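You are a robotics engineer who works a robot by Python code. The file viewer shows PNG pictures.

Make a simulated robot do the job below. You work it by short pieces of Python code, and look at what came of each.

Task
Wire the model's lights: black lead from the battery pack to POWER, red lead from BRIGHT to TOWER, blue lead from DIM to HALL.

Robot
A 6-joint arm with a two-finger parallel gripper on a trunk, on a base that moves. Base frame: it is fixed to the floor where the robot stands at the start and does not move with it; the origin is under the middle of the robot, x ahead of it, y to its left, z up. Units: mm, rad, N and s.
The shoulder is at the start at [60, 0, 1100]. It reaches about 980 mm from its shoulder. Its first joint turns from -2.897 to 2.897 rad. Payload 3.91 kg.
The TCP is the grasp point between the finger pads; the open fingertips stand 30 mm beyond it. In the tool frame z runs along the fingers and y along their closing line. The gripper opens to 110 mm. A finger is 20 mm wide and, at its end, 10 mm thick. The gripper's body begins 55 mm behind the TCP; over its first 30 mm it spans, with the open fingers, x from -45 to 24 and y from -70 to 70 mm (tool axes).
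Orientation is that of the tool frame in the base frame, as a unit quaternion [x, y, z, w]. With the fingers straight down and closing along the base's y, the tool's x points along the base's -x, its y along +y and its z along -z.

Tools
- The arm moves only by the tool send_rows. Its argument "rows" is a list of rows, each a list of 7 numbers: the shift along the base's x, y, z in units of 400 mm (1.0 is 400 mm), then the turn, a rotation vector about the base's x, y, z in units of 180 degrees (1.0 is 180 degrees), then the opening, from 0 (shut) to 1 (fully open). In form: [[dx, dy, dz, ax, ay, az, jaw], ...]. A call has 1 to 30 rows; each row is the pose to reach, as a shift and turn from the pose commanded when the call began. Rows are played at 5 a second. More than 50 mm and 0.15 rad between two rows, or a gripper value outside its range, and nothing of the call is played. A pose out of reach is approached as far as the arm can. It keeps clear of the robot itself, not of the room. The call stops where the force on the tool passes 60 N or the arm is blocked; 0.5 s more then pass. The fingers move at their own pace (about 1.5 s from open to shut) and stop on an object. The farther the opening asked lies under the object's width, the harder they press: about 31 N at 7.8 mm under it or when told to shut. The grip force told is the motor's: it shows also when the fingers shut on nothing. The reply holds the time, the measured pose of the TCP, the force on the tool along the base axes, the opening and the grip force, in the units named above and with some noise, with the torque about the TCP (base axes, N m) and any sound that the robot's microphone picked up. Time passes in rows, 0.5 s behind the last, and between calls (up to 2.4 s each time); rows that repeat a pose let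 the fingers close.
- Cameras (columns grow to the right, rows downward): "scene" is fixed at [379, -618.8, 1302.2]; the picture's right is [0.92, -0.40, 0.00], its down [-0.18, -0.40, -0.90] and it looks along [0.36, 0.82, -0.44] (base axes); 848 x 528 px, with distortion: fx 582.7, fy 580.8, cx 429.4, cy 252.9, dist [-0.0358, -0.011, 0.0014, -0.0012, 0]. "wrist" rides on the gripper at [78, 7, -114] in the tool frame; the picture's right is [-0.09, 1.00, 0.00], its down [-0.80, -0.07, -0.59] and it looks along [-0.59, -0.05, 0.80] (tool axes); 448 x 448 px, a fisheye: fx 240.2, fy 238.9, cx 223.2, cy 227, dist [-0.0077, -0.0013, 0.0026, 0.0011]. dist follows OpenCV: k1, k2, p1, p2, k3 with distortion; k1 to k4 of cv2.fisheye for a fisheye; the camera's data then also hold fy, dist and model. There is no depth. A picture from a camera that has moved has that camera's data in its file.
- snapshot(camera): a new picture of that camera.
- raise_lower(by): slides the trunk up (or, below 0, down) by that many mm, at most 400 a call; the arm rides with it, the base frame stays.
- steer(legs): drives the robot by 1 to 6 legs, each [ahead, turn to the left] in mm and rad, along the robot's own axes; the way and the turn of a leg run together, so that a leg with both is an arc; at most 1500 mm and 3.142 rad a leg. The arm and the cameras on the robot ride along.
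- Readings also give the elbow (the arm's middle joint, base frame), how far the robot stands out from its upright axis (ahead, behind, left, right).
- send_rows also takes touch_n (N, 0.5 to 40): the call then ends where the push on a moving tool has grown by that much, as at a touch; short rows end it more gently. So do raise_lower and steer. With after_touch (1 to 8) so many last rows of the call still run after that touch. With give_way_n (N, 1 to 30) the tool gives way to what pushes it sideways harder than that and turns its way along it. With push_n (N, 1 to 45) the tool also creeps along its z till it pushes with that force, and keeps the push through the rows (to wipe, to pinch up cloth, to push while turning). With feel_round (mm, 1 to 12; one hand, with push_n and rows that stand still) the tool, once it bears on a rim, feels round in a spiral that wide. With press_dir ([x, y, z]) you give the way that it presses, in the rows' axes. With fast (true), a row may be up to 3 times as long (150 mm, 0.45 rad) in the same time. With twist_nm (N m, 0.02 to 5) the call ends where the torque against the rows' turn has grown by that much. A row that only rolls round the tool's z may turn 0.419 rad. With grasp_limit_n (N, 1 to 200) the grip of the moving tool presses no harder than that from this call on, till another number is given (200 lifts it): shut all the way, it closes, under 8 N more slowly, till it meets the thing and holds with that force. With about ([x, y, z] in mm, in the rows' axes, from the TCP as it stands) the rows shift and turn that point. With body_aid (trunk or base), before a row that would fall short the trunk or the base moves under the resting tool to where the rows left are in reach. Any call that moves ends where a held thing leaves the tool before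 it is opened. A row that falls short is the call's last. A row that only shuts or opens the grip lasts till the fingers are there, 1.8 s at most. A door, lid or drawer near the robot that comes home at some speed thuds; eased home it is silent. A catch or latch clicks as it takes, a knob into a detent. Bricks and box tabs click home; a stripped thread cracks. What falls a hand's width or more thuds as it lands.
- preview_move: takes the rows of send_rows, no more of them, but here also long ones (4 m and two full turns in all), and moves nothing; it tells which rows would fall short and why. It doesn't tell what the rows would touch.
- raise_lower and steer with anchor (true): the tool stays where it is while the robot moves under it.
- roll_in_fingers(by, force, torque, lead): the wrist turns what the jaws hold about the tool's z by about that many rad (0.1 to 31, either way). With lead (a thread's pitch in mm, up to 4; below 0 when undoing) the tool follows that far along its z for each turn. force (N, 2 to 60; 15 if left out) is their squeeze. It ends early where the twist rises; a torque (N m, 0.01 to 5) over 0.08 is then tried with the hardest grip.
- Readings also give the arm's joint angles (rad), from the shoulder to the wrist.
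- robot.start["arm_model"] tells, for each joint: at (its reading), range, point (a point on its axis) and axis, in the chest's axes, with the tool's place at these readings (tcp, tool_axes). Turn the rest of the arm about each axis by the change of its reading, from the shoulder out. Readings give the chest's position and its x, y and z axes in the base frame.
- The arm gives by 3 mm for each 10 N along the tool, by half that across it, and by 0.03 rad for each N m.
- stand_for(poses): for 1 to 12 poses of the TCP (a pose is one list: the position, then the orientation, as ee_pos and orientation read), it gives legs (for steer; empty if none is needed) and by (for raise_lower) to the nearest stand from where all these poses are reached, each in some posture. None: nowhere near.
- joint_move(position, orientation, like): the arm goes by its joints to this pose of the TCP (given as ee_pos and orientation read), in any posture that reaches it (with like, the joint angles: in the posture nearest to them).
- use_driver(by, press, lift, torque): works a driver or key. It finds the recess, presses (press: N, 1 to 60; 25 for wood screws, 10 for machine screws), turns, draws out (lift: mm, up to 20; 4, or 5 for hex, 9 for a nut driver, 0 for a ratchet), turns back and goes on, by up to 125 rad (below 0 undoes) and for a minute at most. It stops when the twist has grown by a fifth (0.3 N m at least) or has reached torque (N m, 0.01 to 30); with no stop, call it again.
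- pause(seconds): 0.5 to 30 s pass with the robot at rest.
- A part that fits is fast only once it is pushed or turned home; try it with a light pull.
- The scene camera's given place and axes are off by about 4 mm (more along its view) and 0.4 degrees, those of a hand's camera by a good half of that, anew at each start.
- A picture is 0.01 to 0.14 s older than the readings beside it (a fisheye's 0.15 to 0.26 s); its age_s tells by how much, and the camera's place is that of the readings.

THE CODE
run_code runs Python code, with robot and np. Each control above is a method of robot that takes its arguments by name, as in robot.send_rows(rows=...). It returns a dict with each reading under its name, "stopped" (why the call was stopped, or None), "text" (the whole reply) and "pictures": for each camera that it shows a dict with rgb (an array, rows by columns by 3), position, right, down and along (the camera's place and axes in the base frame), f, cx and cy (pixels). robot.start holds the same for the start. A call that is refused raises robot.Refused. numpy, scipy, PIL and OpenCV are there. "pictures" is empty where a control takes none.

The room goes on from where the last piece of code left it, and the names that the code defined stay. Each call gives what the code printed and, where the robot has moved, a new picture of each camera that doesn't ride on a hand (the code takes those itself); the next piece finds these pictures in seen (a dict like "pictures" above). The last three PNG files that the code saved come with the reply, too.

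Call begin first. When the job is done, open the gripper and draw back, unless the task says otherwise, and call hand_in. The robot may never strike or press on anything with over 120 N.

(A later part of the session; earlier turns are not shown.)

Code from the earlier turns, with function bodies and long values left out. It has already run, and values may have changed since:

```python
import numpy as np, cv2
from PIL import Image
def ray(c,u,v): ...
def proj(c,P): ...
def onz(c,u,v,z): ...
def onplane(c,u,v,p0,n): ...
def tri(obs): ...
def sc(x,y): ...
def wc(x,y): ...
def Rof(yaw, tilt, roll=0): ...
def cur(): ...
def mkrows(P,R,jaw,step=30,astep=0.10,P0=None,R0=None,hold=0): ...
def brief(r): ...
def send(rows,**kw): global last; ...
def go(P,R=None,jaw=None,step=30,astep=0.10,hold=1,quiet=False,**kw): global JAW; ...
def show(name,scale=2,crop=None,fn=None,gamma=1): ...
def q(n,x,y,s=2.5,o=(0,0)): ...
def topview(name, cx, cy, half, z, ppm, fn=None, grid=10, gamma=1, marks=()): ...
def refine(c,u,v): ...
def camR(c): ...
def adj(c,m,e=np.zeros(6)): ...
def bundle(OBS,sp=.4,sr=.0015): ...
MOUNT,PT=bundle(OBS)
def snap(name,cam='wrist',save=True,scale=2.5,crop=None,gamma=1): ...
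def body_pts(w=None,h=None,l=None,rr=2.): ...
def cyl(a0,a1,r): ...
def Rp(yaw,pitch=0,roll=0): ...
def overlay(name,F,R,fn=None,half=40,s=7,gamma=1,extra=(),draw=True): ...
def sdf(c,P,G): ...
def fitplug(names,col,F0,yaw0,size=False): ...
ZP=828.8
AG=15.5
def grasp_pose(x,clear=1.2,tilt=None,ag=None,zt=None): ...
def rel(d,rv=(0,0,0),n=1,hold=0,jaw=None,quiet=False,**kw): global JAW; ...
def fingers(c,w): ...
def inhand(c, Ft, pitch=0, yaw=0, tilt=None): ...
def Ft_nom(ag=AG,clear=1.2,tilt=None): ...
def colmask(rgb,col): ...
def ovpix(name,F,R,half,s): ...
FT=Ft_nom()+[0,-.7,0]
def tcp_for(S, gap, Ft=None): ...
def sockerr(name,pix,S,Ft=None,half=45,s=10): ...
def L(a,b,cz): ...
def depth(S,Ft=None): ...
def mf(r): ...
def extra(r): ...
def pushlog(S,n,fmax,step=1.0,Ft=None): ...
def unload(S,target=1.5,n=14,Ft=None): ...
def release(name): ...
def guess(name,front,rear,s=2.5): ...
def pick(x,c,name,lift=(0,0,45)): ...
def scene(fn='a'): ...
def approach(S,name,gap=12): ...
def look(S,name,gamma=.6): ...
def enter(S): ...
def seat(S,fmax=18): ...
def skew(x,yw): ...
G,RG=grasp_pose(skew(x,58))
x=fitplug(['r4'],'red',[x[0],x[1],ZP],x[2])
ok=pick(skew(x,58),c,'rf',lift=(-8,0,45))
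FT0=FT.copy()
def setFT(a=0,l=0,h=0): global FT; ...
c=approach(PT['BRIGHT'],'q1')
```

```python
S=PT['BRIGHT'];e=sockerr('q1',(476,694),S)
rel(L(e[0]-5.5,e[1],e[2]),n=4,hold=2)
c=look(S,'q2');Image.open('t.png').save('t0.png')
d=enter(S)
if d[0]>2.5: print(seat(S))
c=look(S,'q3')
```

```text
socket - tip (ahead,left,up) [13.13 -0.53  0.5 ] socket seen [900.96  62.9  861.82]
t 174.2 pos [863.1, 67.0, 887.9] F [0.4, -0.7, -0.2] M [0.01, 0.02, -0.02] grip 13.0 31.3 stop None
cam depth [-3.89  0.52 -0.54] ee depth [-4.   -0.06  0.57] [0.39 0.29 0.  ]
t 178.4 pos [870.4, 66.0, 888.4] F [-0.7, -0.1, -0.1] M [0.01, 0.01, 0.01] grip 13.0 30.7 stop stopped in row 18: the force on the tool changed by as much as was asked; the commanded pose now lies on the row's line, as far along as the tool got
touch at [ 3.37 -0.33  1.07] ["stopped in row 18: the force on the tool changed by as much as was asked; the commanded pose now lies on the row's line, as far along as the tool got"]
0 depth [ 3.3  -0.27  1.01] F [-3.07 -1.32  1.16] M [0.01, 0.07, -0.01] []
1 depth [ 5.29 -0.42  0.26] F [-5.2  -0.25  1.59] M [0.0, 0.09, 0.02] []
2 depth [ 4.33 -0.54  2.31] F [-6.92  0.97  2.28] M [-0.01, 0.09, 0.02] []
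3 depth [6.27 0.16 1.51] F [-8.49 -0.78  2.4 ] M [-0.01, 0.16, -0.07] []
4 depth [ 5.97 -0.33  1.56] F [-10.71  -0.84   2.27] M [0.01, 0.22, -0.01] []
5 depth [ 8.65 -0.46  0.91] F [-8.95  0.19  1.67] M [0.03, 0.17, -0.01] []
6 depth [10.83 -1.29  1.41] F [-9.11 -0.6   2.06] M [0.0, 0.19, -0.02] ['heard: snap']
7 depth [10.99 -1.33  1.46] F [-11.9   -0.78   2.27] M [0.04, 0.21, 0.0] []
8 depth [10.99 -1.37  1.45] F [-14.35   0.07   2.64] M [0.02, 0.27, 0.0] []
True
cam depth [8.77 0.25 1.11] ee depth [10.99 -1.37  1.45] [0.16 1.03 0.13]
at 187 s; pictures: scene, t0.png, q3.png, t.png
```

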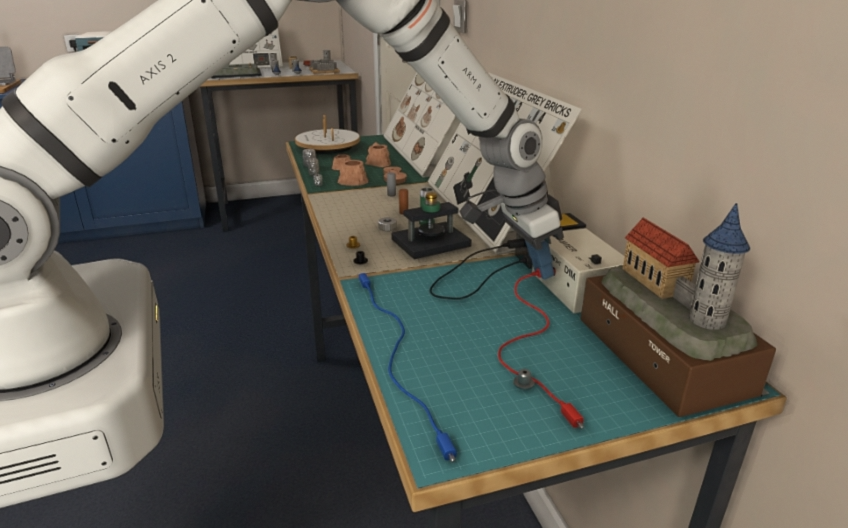

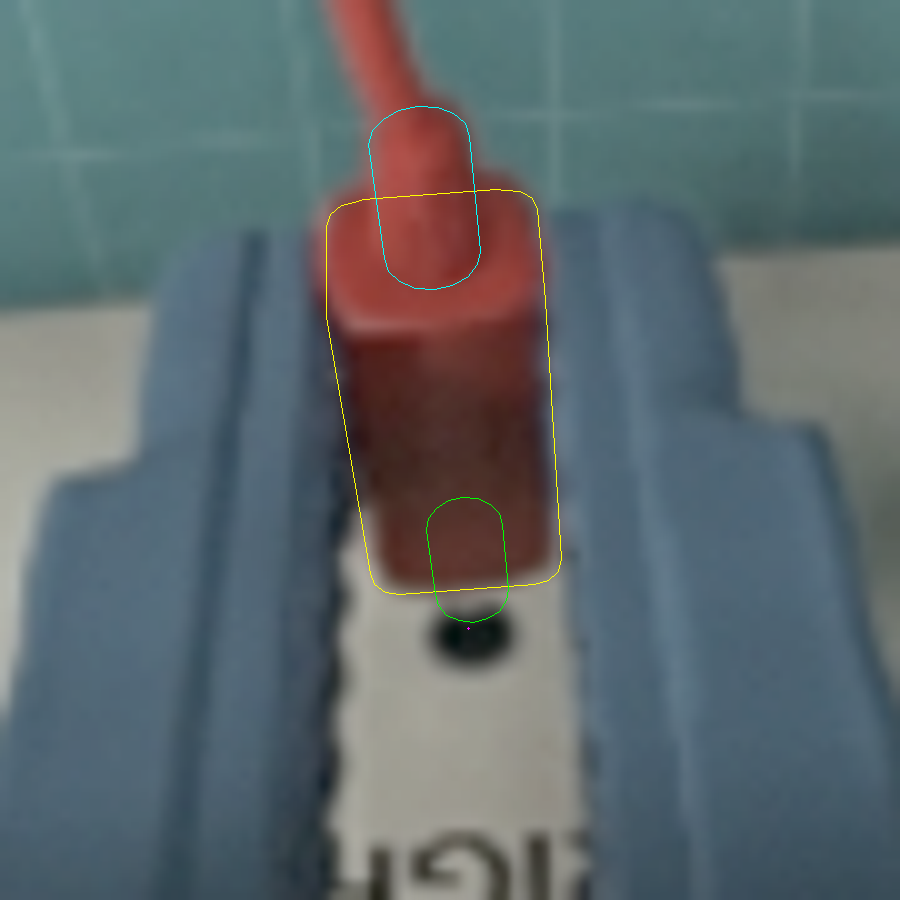

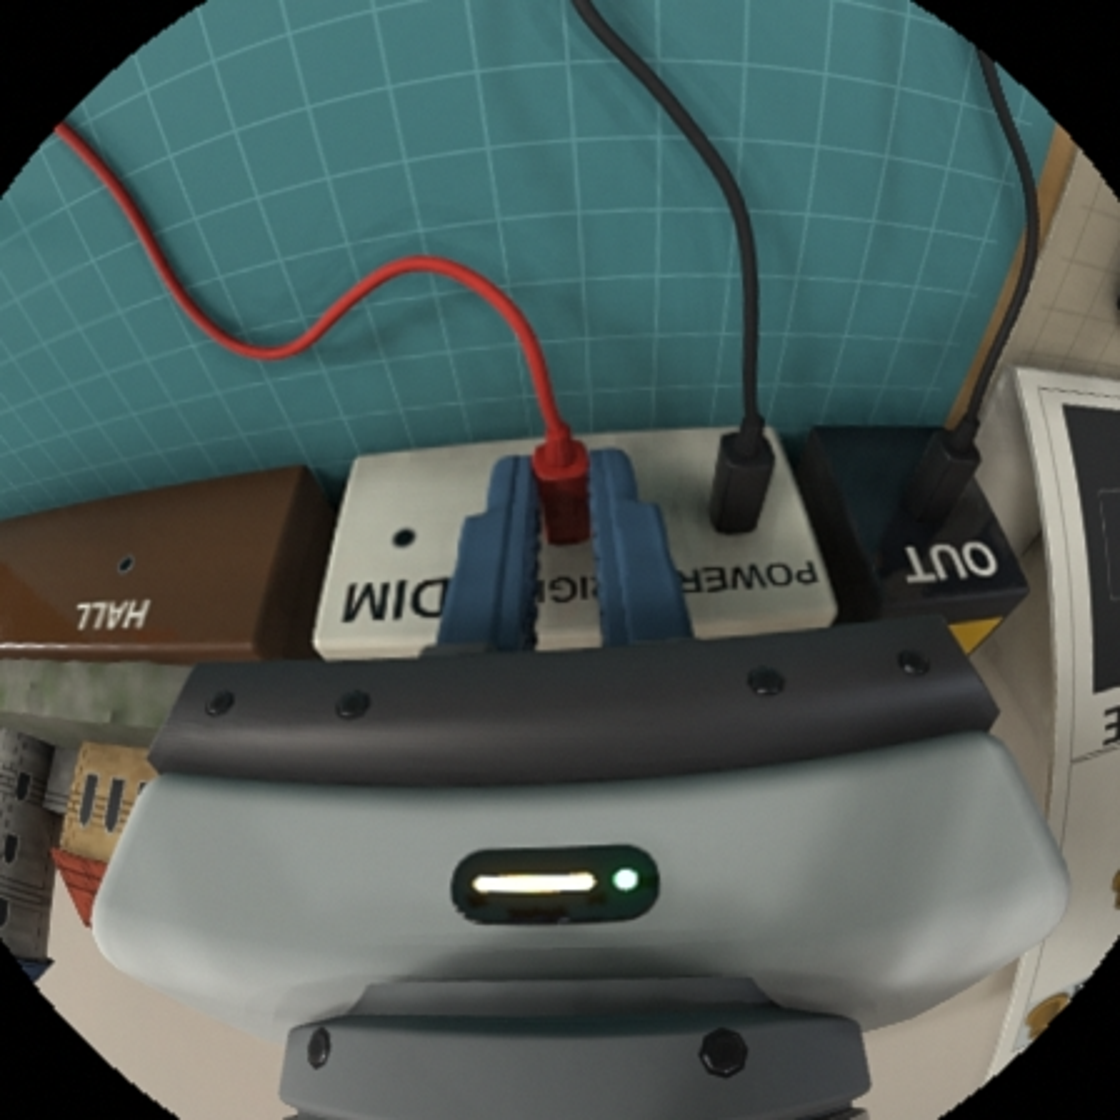

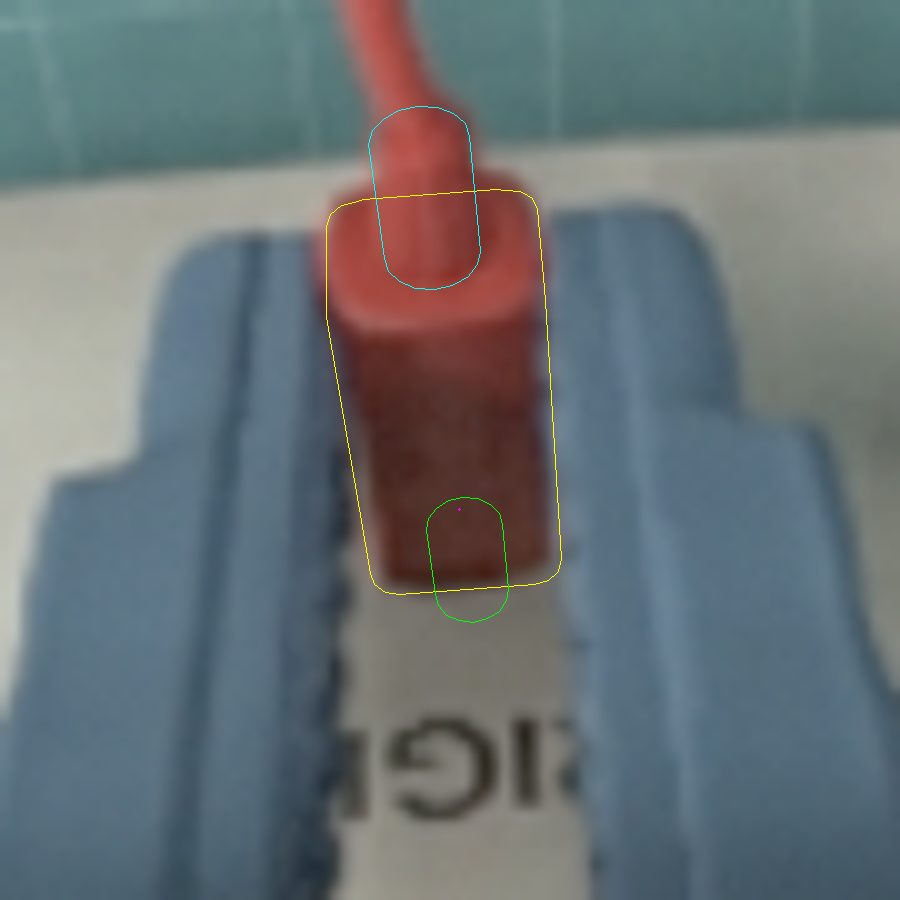

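```python
unload(S)
release('c')
go([790,20,990],Rof(-15,10))
go([750,-150,980],Rof(-70,10))
go([745,-195,950],Rof(-92,10));snap('m1')
```

```text
0 depth [10.94 -1.38  1.4 ] F [-10.35  -1.35   2.06] M [-0.05, 0.21, 0.02] []
1 depth [11.   -1.34  1.36] F [-4.47 -0.97  1.55] M [0.03, 0.12, 0.04] []
2 depth [10.96 -1.45  1.42] F [-3.07 -1.69  1.22] M [-0.02, 0.08, 0.0] []
3 depth [10.97 -1.43  1.42] F [-0.27 -0.17  0.9 ] M [0.0, -0.03, 0.07] []
4 depth [10.86 -1.3   1.32] F [ 2.24 -0.97  0.91] M [-0.02, -0.05, -0.03] []
t 193.1 pos [878.2, 64.3, 888.9] F [0.3, 0.0, 1.1] M [-0.01, 0.01, 0.02] grip 29.8 0.0 stop None
[]
t 194.7 pos [866.6, 66.1, 927.7] F [-0.2, 0.4, -0.2] M [0.01, 0.01, -0.02] grip 29.8 0.0 stop None
[]
t 196.0 pos [788.0, 21.5, 989.7] F [0.7, 0.0, -0.4] M [-0.02, 0.0, -0.01] grip 29.8 0.0 stop None
t 198.4 pos [750.3, -151.9, 981.2] F [0.8, 0.0, 0.4] M [0.01, 0.0, 0.05] grip 29.8 0.0 stop None
t 199.8 pos [746.8, -194.7, 950.4] F [-0.4, 0.6, -0.3] M [0.01, 0.01, -0.01] grip 29.8 0.0 stop None
at 200 s; pictures: scene, c.png, m1.png
```

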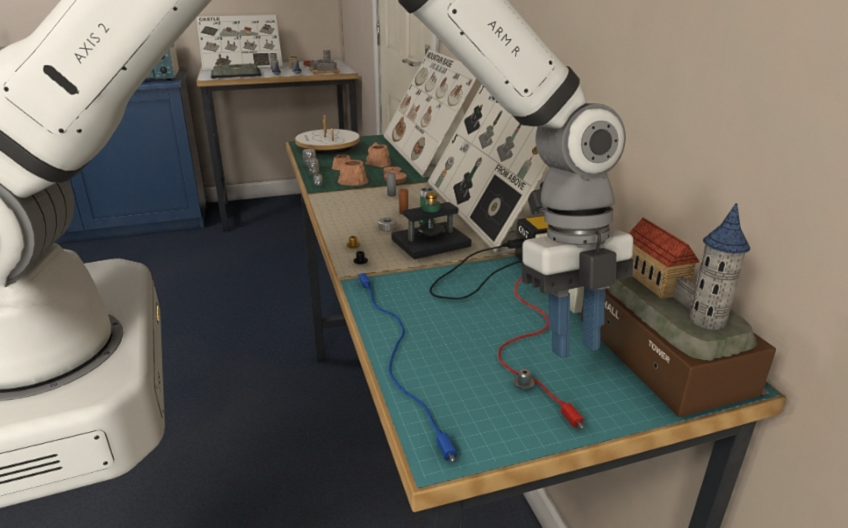

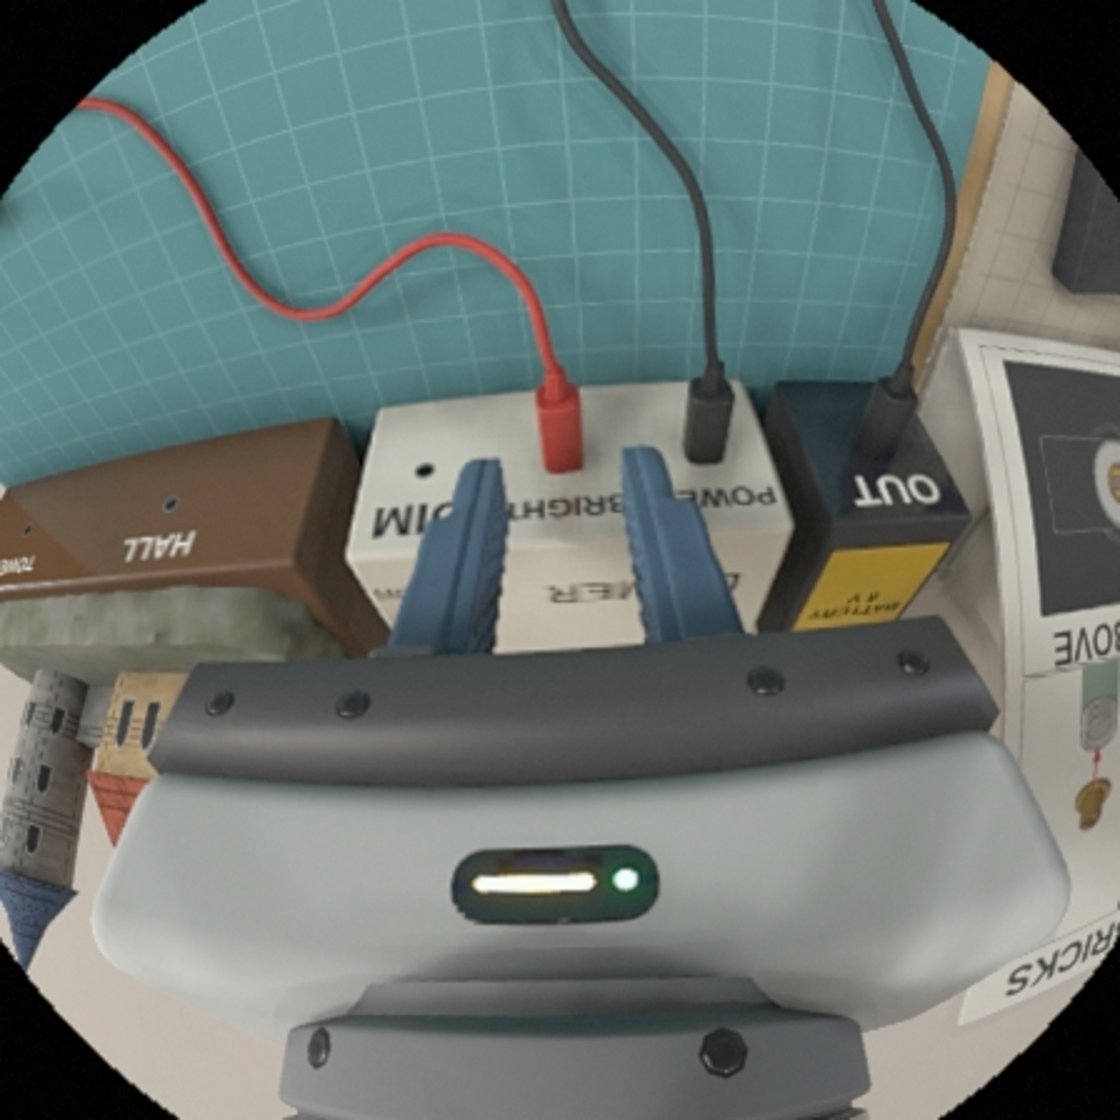

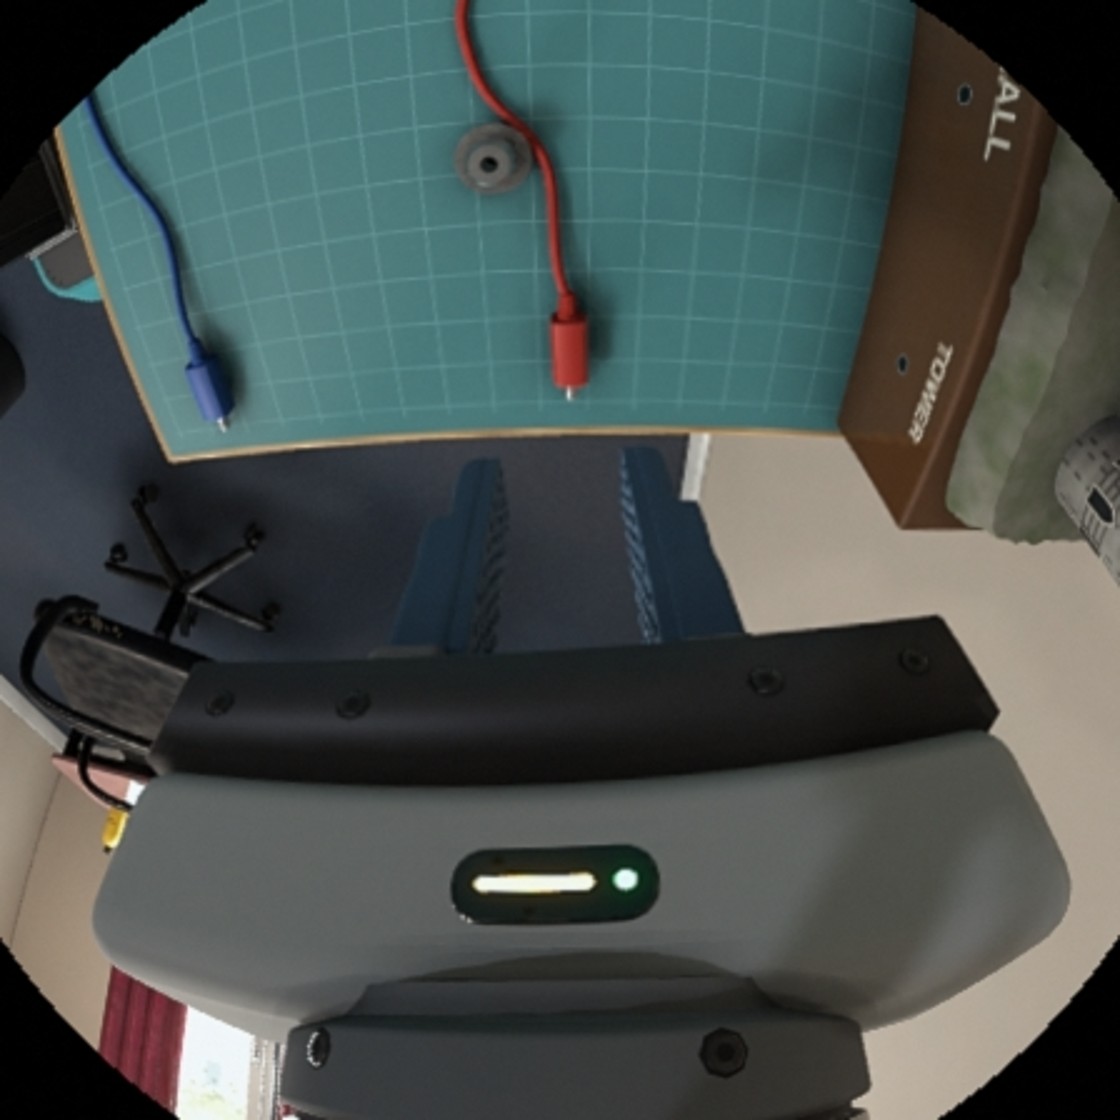

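```python
setFT()
print('nozzle',onz(*q('m1',489,163),840.5),PT['noz'])
x=guess('m1',(571,386),(569,321));x=fitplug(['m1'],'red',[x[0],x[1],ZP],x[2]);print(x)
G,RG=grasp_pose(x)
go(G+[0,0,28],RG,jaw=.28,hold=2,step=20)
c=snap('m2',save=False);x=fitplug(['m2'],'red',[x[0],x[1],ZP],x[2]);print(x,c['Pt'])
overlay('m2',[x[0],x[1],ZP],Rp(x[2]),'t0.png',half=60,gamma=.7)
if pick(x,c,'rn',lift=(22,0,45)):
    go([800,-195,915],Rof(-60,20),step=12);scene('a')
```

```text
nozzle [ 731.58 -123.49  840.5 ] [ 731.38 -125.53  840.54]
[ 747.92 -217.45  -94.55]
t 201.3 pos [750.5, -190.4, 882.1] F [-0.5, -0.2, 0.2] M [0.0, 0.01, 0.0] grip 31.0 0.0 stop None
[ 748.04 -218.1   -94.56] [ 749.4  -190.11  881.7 ]
shift [  1.38  -2.37 -21.39] [-0.09  0.24 -0.24]
t 203.9 pos [749.6, -192.1, 860.9] F [0.2, -0.7, -0.4] M [0.0, -0.01, -0.02] grip 31.0 0.2 stop None
t 208.2 pos [751.3, -191.8, 852.8] F [-0.7, -0.2, 1.3] M [0.02, 0.02, 0.04] grip 31.0 0.4 stop stopped in row 19: the force on the tool changed by as much as was asked; the commanded pose now lies on the row's line, as far along as the tool got
t 208.7 pos [752.2, -192.0, 854.9] F [-0.5, 0.1, -1.1] M [-0.03, -0.03, -0.01] grip 31.0 0.1 stop None
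t 210.7 pos [752.1, -191.8, 854.4] F [-0.3, 0.4, -0.6] M [0.02, 0.03, 0.01] grip 12.8 31.1 stop None
t 212.5 pos [773.9, -192.3, 899.9] F [0.1, 0.1, 0.1] M [-0.02, 0.01, 0.0] grip 12.8 31.4 stop None
[]
t 214.3 pos [799.0, -196.9, 915.4] F [-0.5, -0.1, 0.0] M [0.0, 0.01, 0.0] grip 12.8 30.7 stop None
at 214 s; pictures: scene, t0.png, t.png, a.png
```

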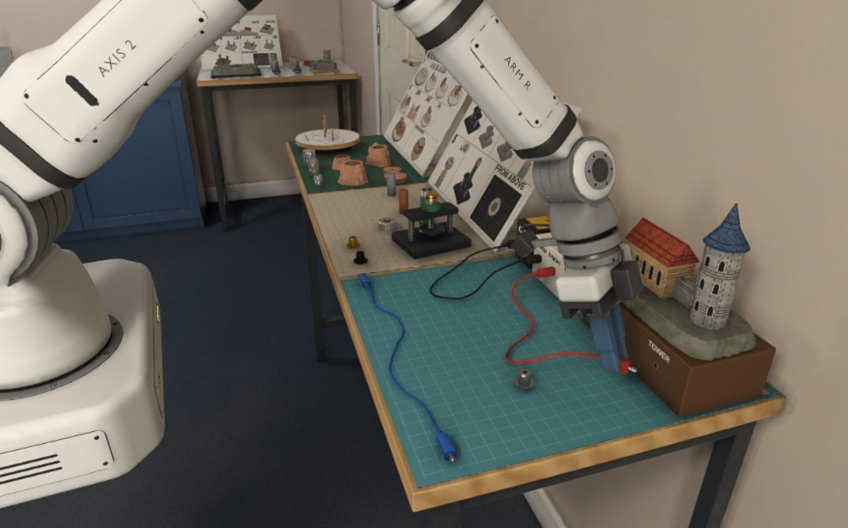

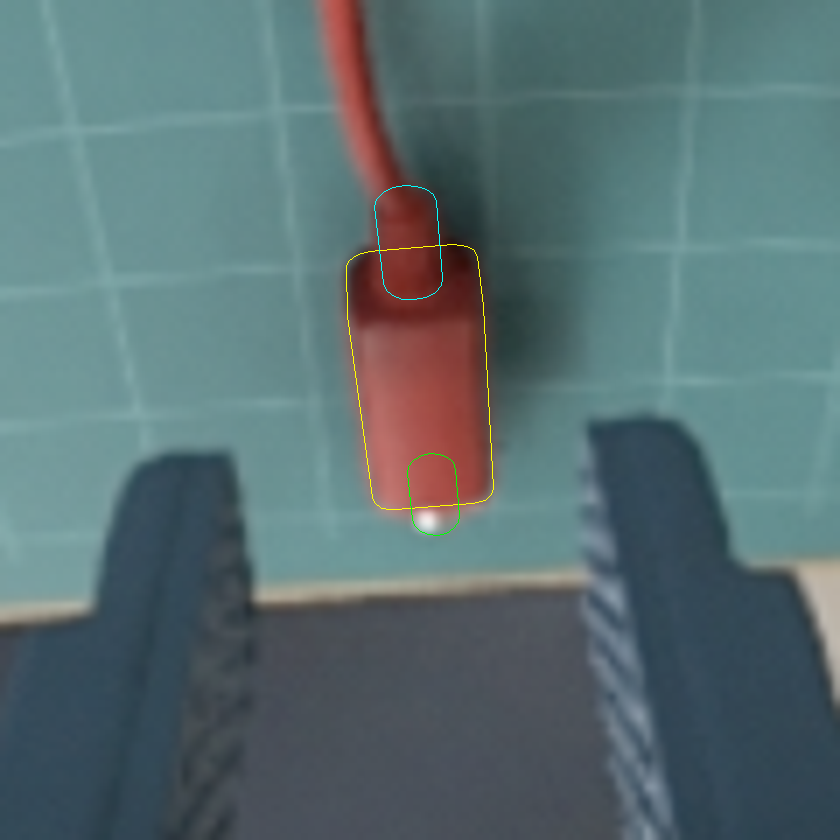

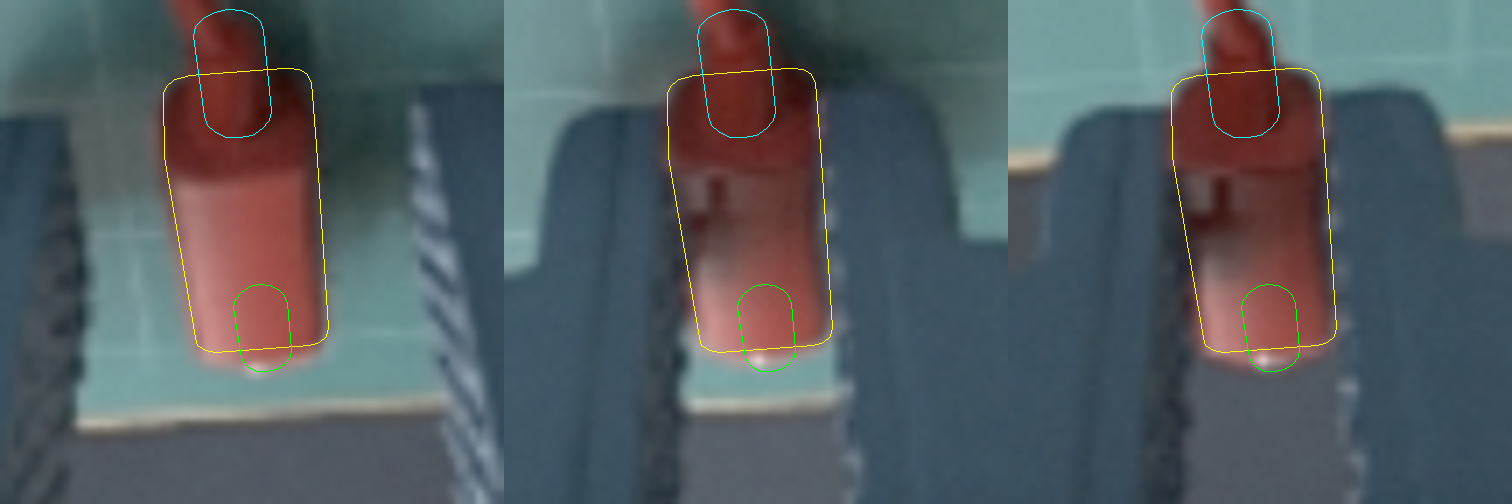

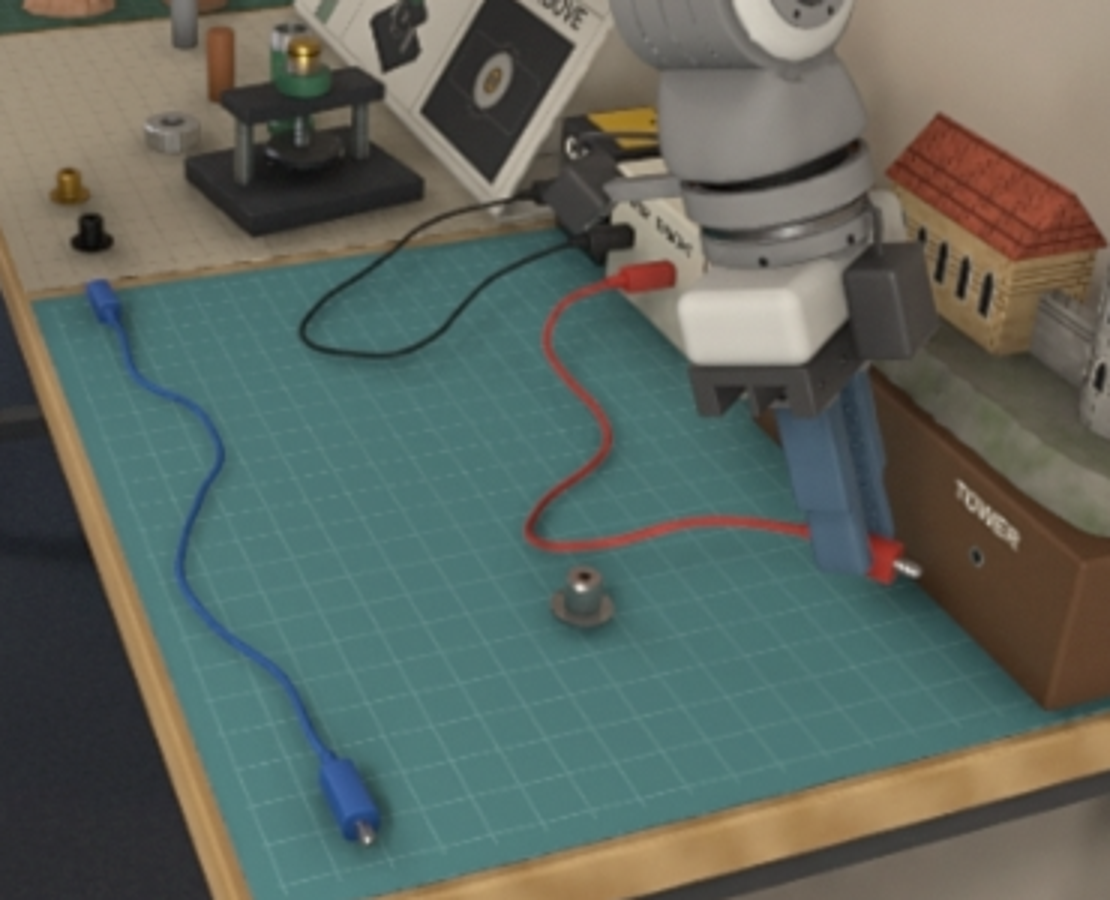

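```python
setFT(.7,0,.5)
go([812,-196,915],Rof(-25,20),step=12)
S=PT['TOWER'];c=approach(S,'w1');scene('a')
```

```text
t 216.1 pos [812.5, -195.3, 915.2] F [0.2, 0.9, -0.4] M [-0.02, 0.0, 0.01] grip 12.8 31.0 stop None
t 217.5 pos [813.2, -194.2, 906.5] F [0.2, -0.2, 0.2] M [-0.01, -0.02, 0.02] grip 12.8 31.1 stop None
t 218.9 pos [827.3, -196.3, 888.5] F [0.8, -0.1, -0.9] M [0.01, 0.02, -0.01] grip 12.8 30.5 stop None
cam depth [-12.99  -1.14  -0.  ] ee depth [-12.54  -0.03   1.51] [-0.13 -0.07 -0.15]
at 219 s; pictures: scene, w1.png, t.png, a.png
```

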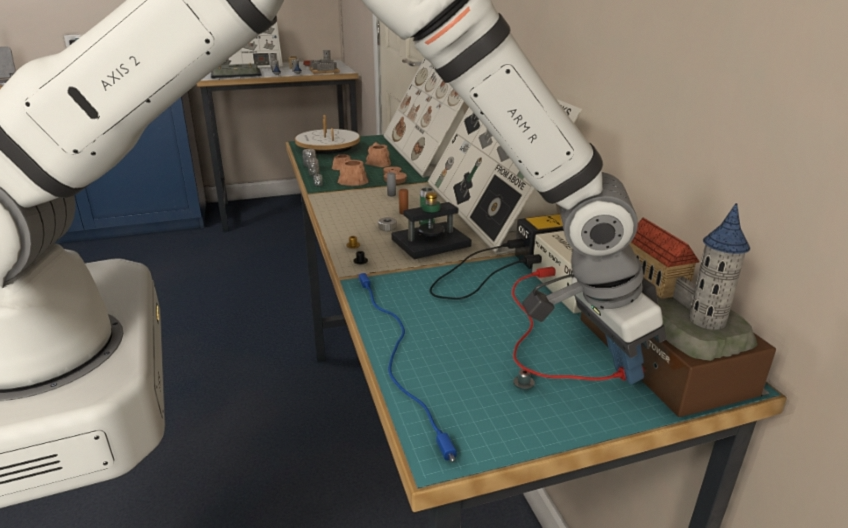

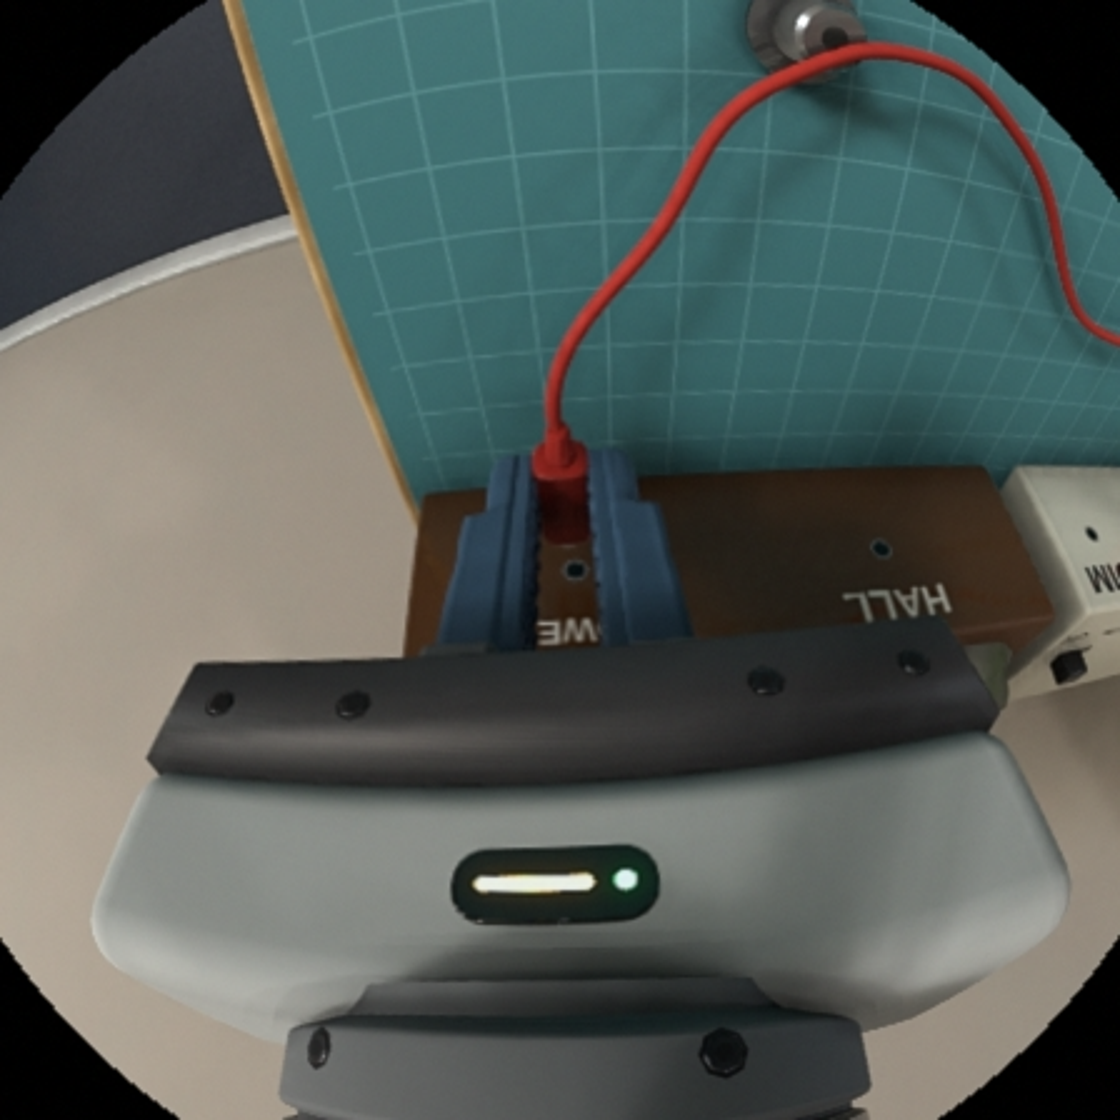

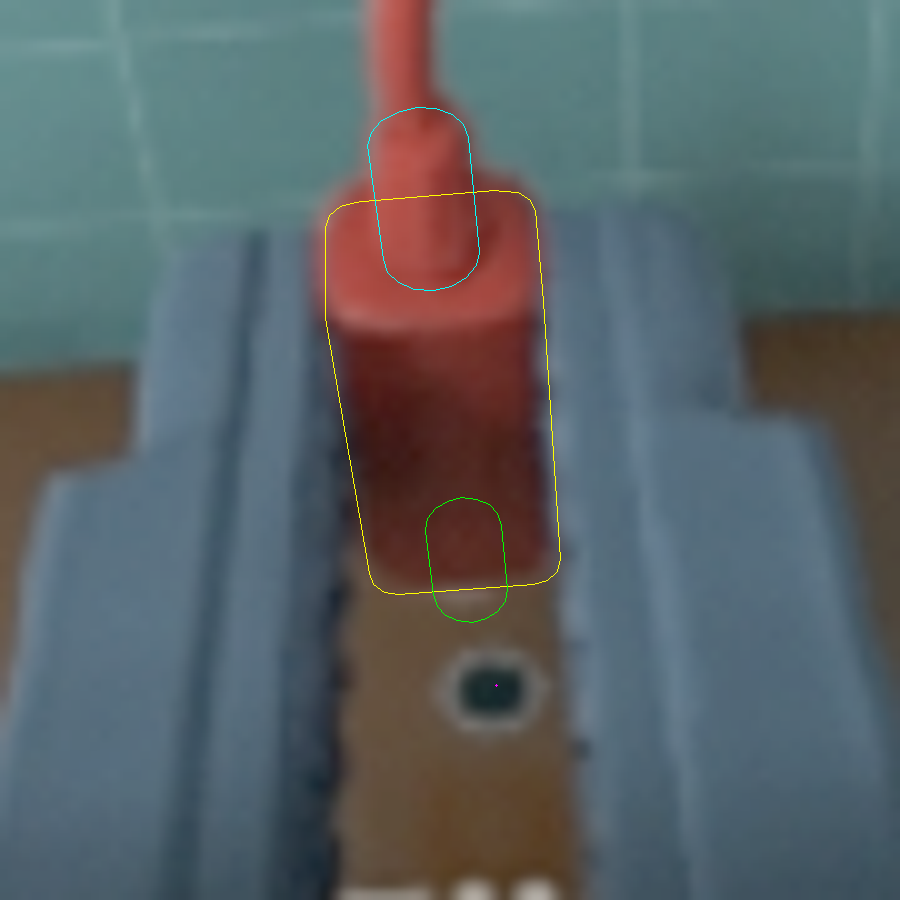

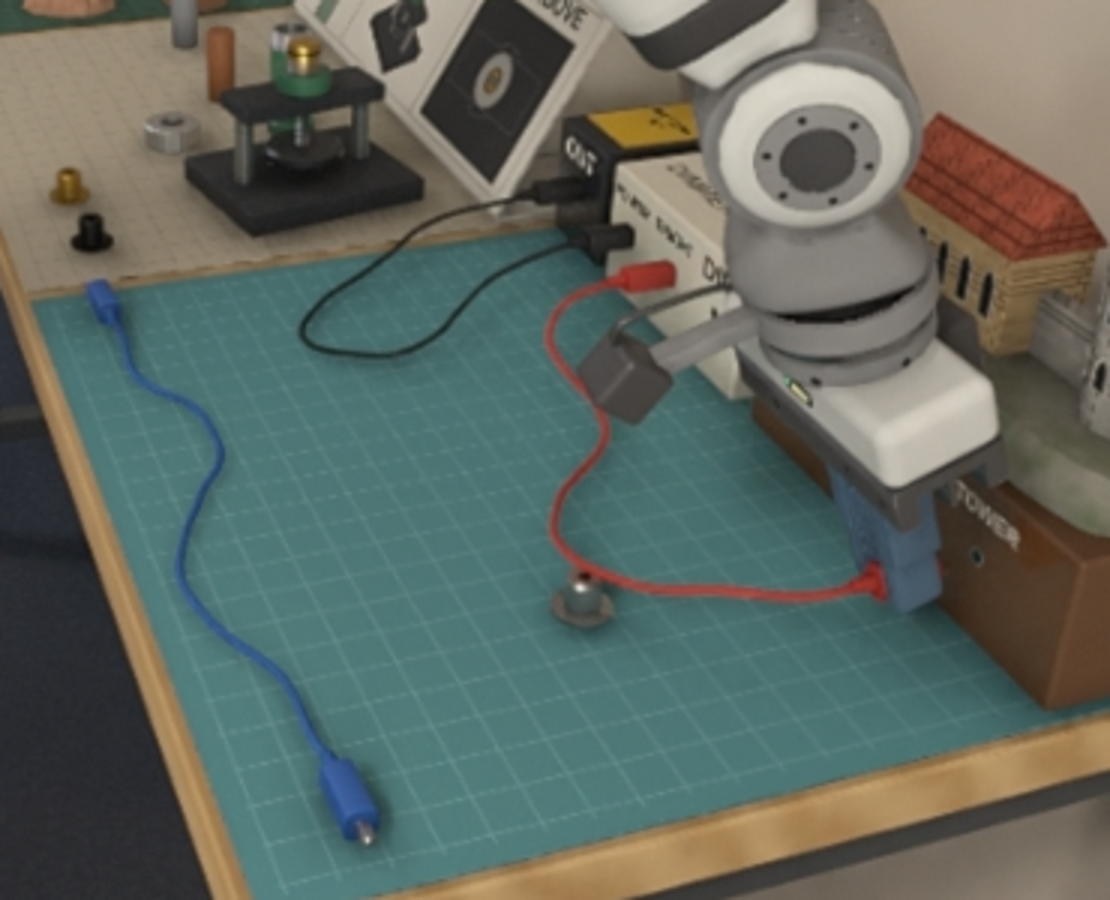

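```python
e=sockerr('w1',(491,690),S)
rel(L(e[0]-5.5,e[1],e[2]-.2),n=4,hold=2)
c=look(S,'w2');Image.open('t.png').save('t0.png')
d=enter(S)
if d[0]>2.5: print(seat(S))
c=look(S,'w3');scene('a')
```

```text
socket - tip (ahead,left,up) [12.99  0.73  0.4 ] socket seen [ 873.93 -202.23  861.28]
t 220.3 pos [834.3, -196.9, 887.8] F [-0.5, -0.7, 0.0] M [0.0, 0.04, 0.02] grip 12.8 31.2 stop None
cam depth [-4.88 -0.55  0.16] ee depth [-5.52  0.07  0.81] [-0.02  0.01 -0.21]
t 223.6 pos [839.6, -197.3, 888.5] F [0.4, -1.0, 1.2] M [0.0, -0.02, 0.01] grip 12.8 31.4 stop stopped in row 14: the force on the tool changed by as much as was asked; the commanded pose now lies on the row's line, as far along as the tool got
touch at [-0.2   0.19  1.51] ["stopped in row 14: the force on the tool changed by as much as was asked; the commanded pose now lies on the row's line, as far along as the tool got"]
cam depth [0.12 0.69 0.3 ] ee depth [-0.2   0.19  1.51] [-0.01 -0.09 -0.2 ]
at 224 s; pictures: scene, w3.png, t.png, a.png
```

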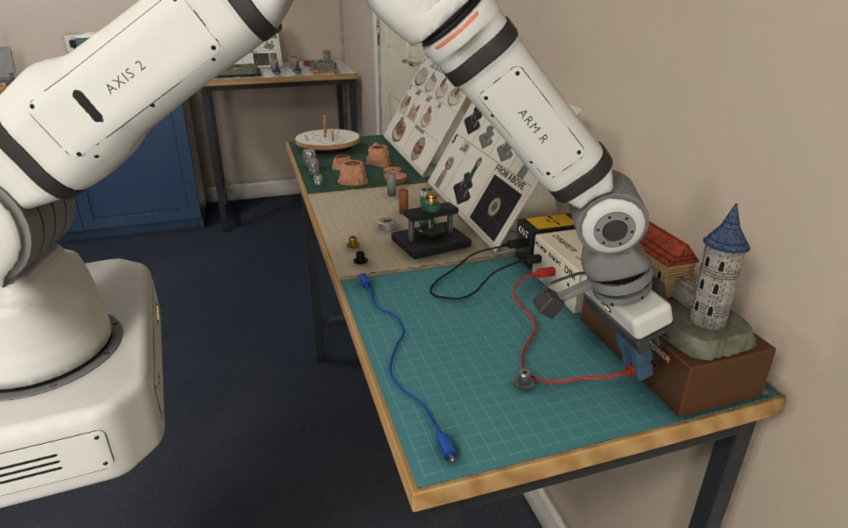

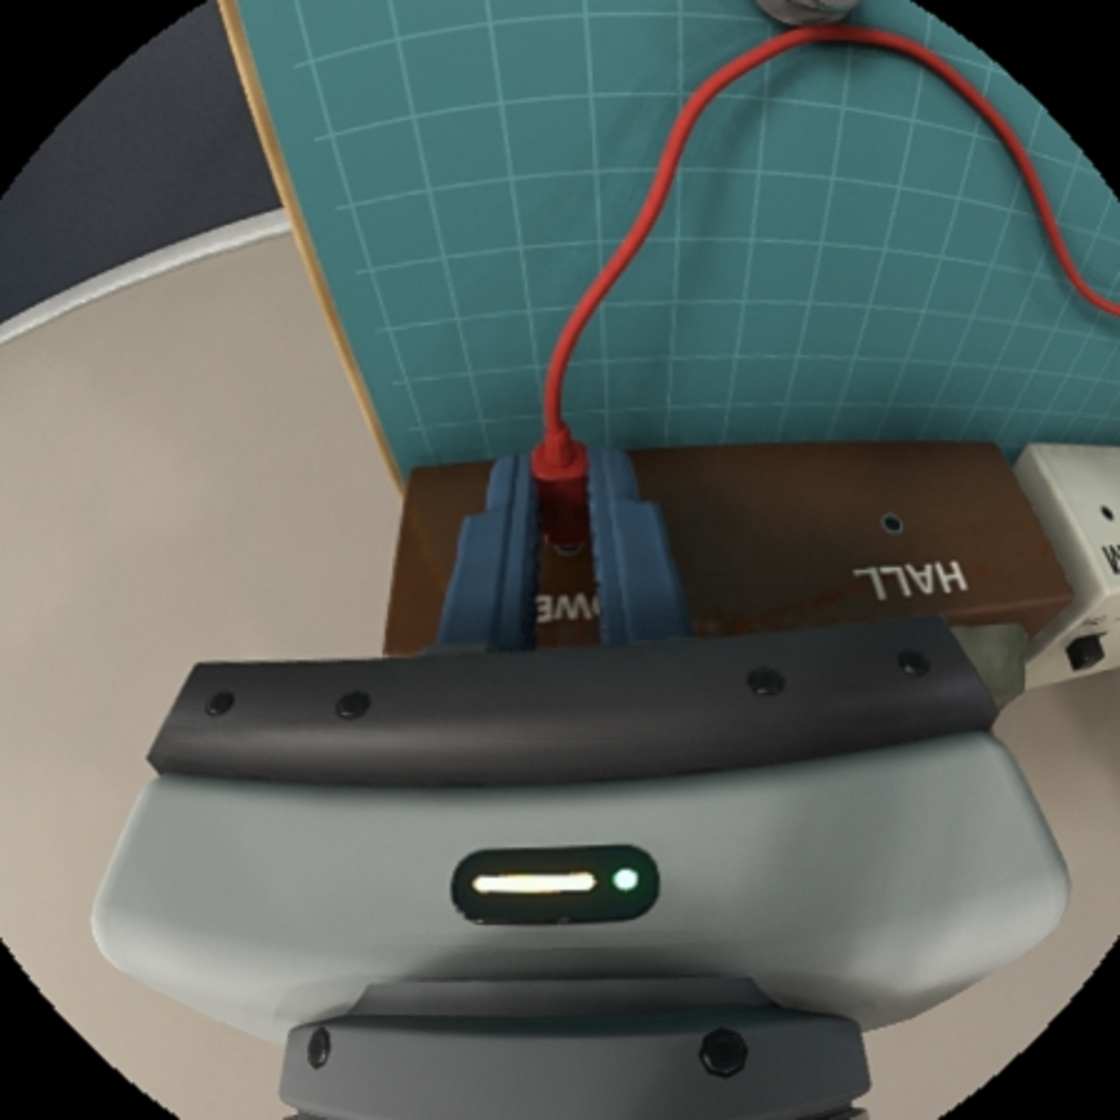

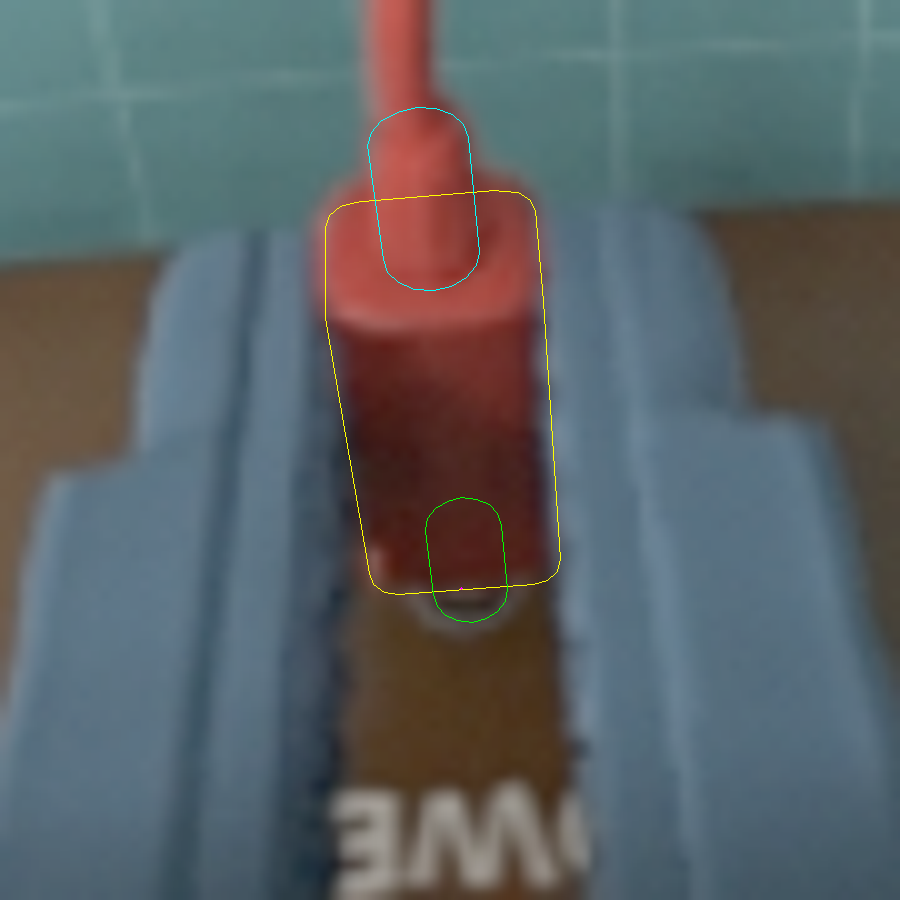

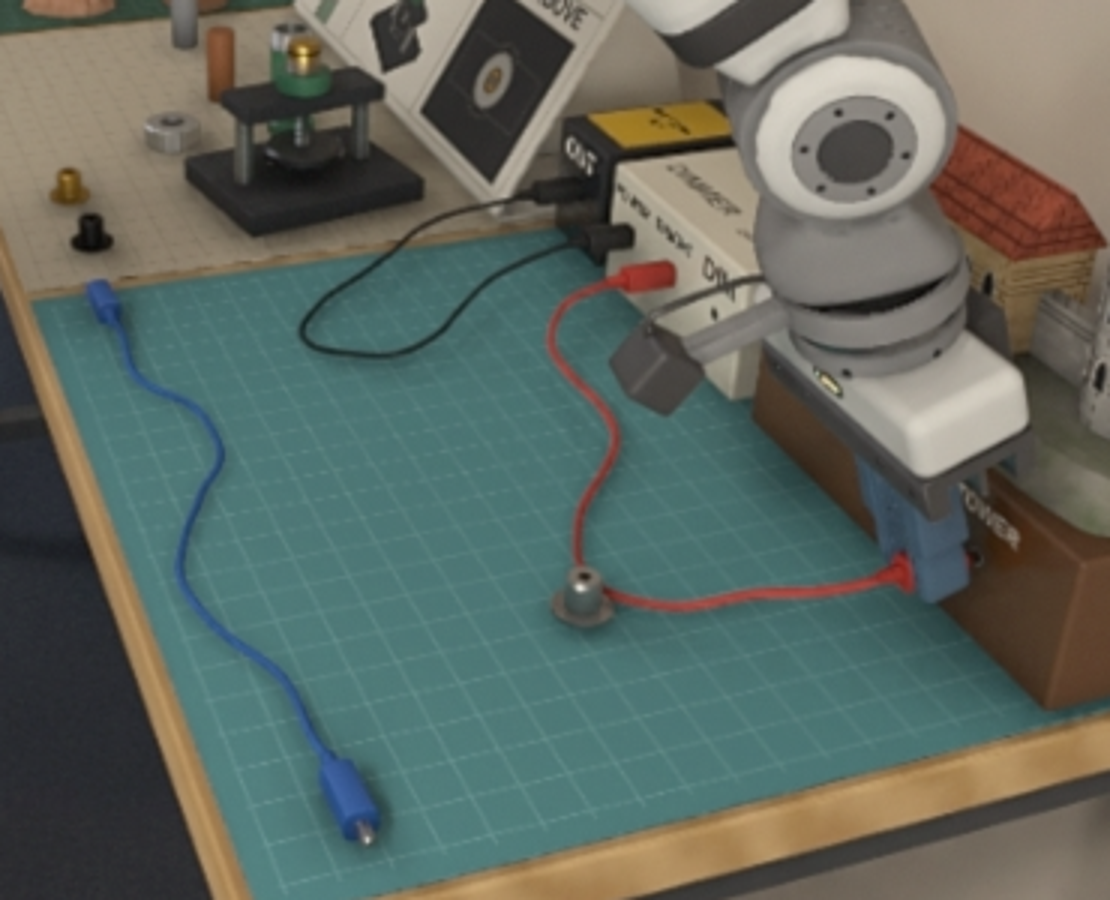

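```python
r=rel(L(1,0,0),n=1,hold=4);print(mf(r))
rel(L(-4,0,0),n=2,hold=1)
rel(L(0,-.2,.7),n=1,hold=2)
c=look(S,'w4');Image.open('t.png').save('t0.png')
r=rel(L(12,0,0),n=24,touch_n=4);d=depth(S);print(d)
c=look(S,'w5')
```

```text
t 224.6 pos [841.1, -197.3, 888.3] F [0.3, -0.4, 0.5] M [-0.02, -0.04, 0.02] grip 12.8 30.7 stop None
[-0.17 -0.11  0.9 ]
t 225.3 pos [837.9, -197.2, 887.1] F [-0.4, -1.1, -0.9] M [0.02, 0.02, 0.01] grip 12.8 31.0 stop None
t 226.0 pos [837.1, -198.0, 888.3] F [-0.6, 0.1, -0.2] M [-0.05, 0.0, -0.03] grip 12.8 31.3 stop None
cam depth [-3.71  0.14  0.86] ee depth [-2.57 -0.71  1.36] [ 0.01  0.05 -0.2 ]
t 229.2 pos [842.5, -198.6, 887.6] F [-0.9, 0.1, 0.1] M [-0.01, 0.03, 0.0] grip 12.8 31.3 stop stopped in row 14: the force on the tool changed by as much as was asked; the commanded pose now lies on the row's line, as far along as the tool got
[ 2.81 -0.77  0.6 ]
cam depth [2.69 1.5  0.9 ] ee depth [ 2.81 -0.77  0.6 ] [-0.12  0.01 -0.13]
at 229 s; pictures: scene, t0.png, w5.png, t.png
```

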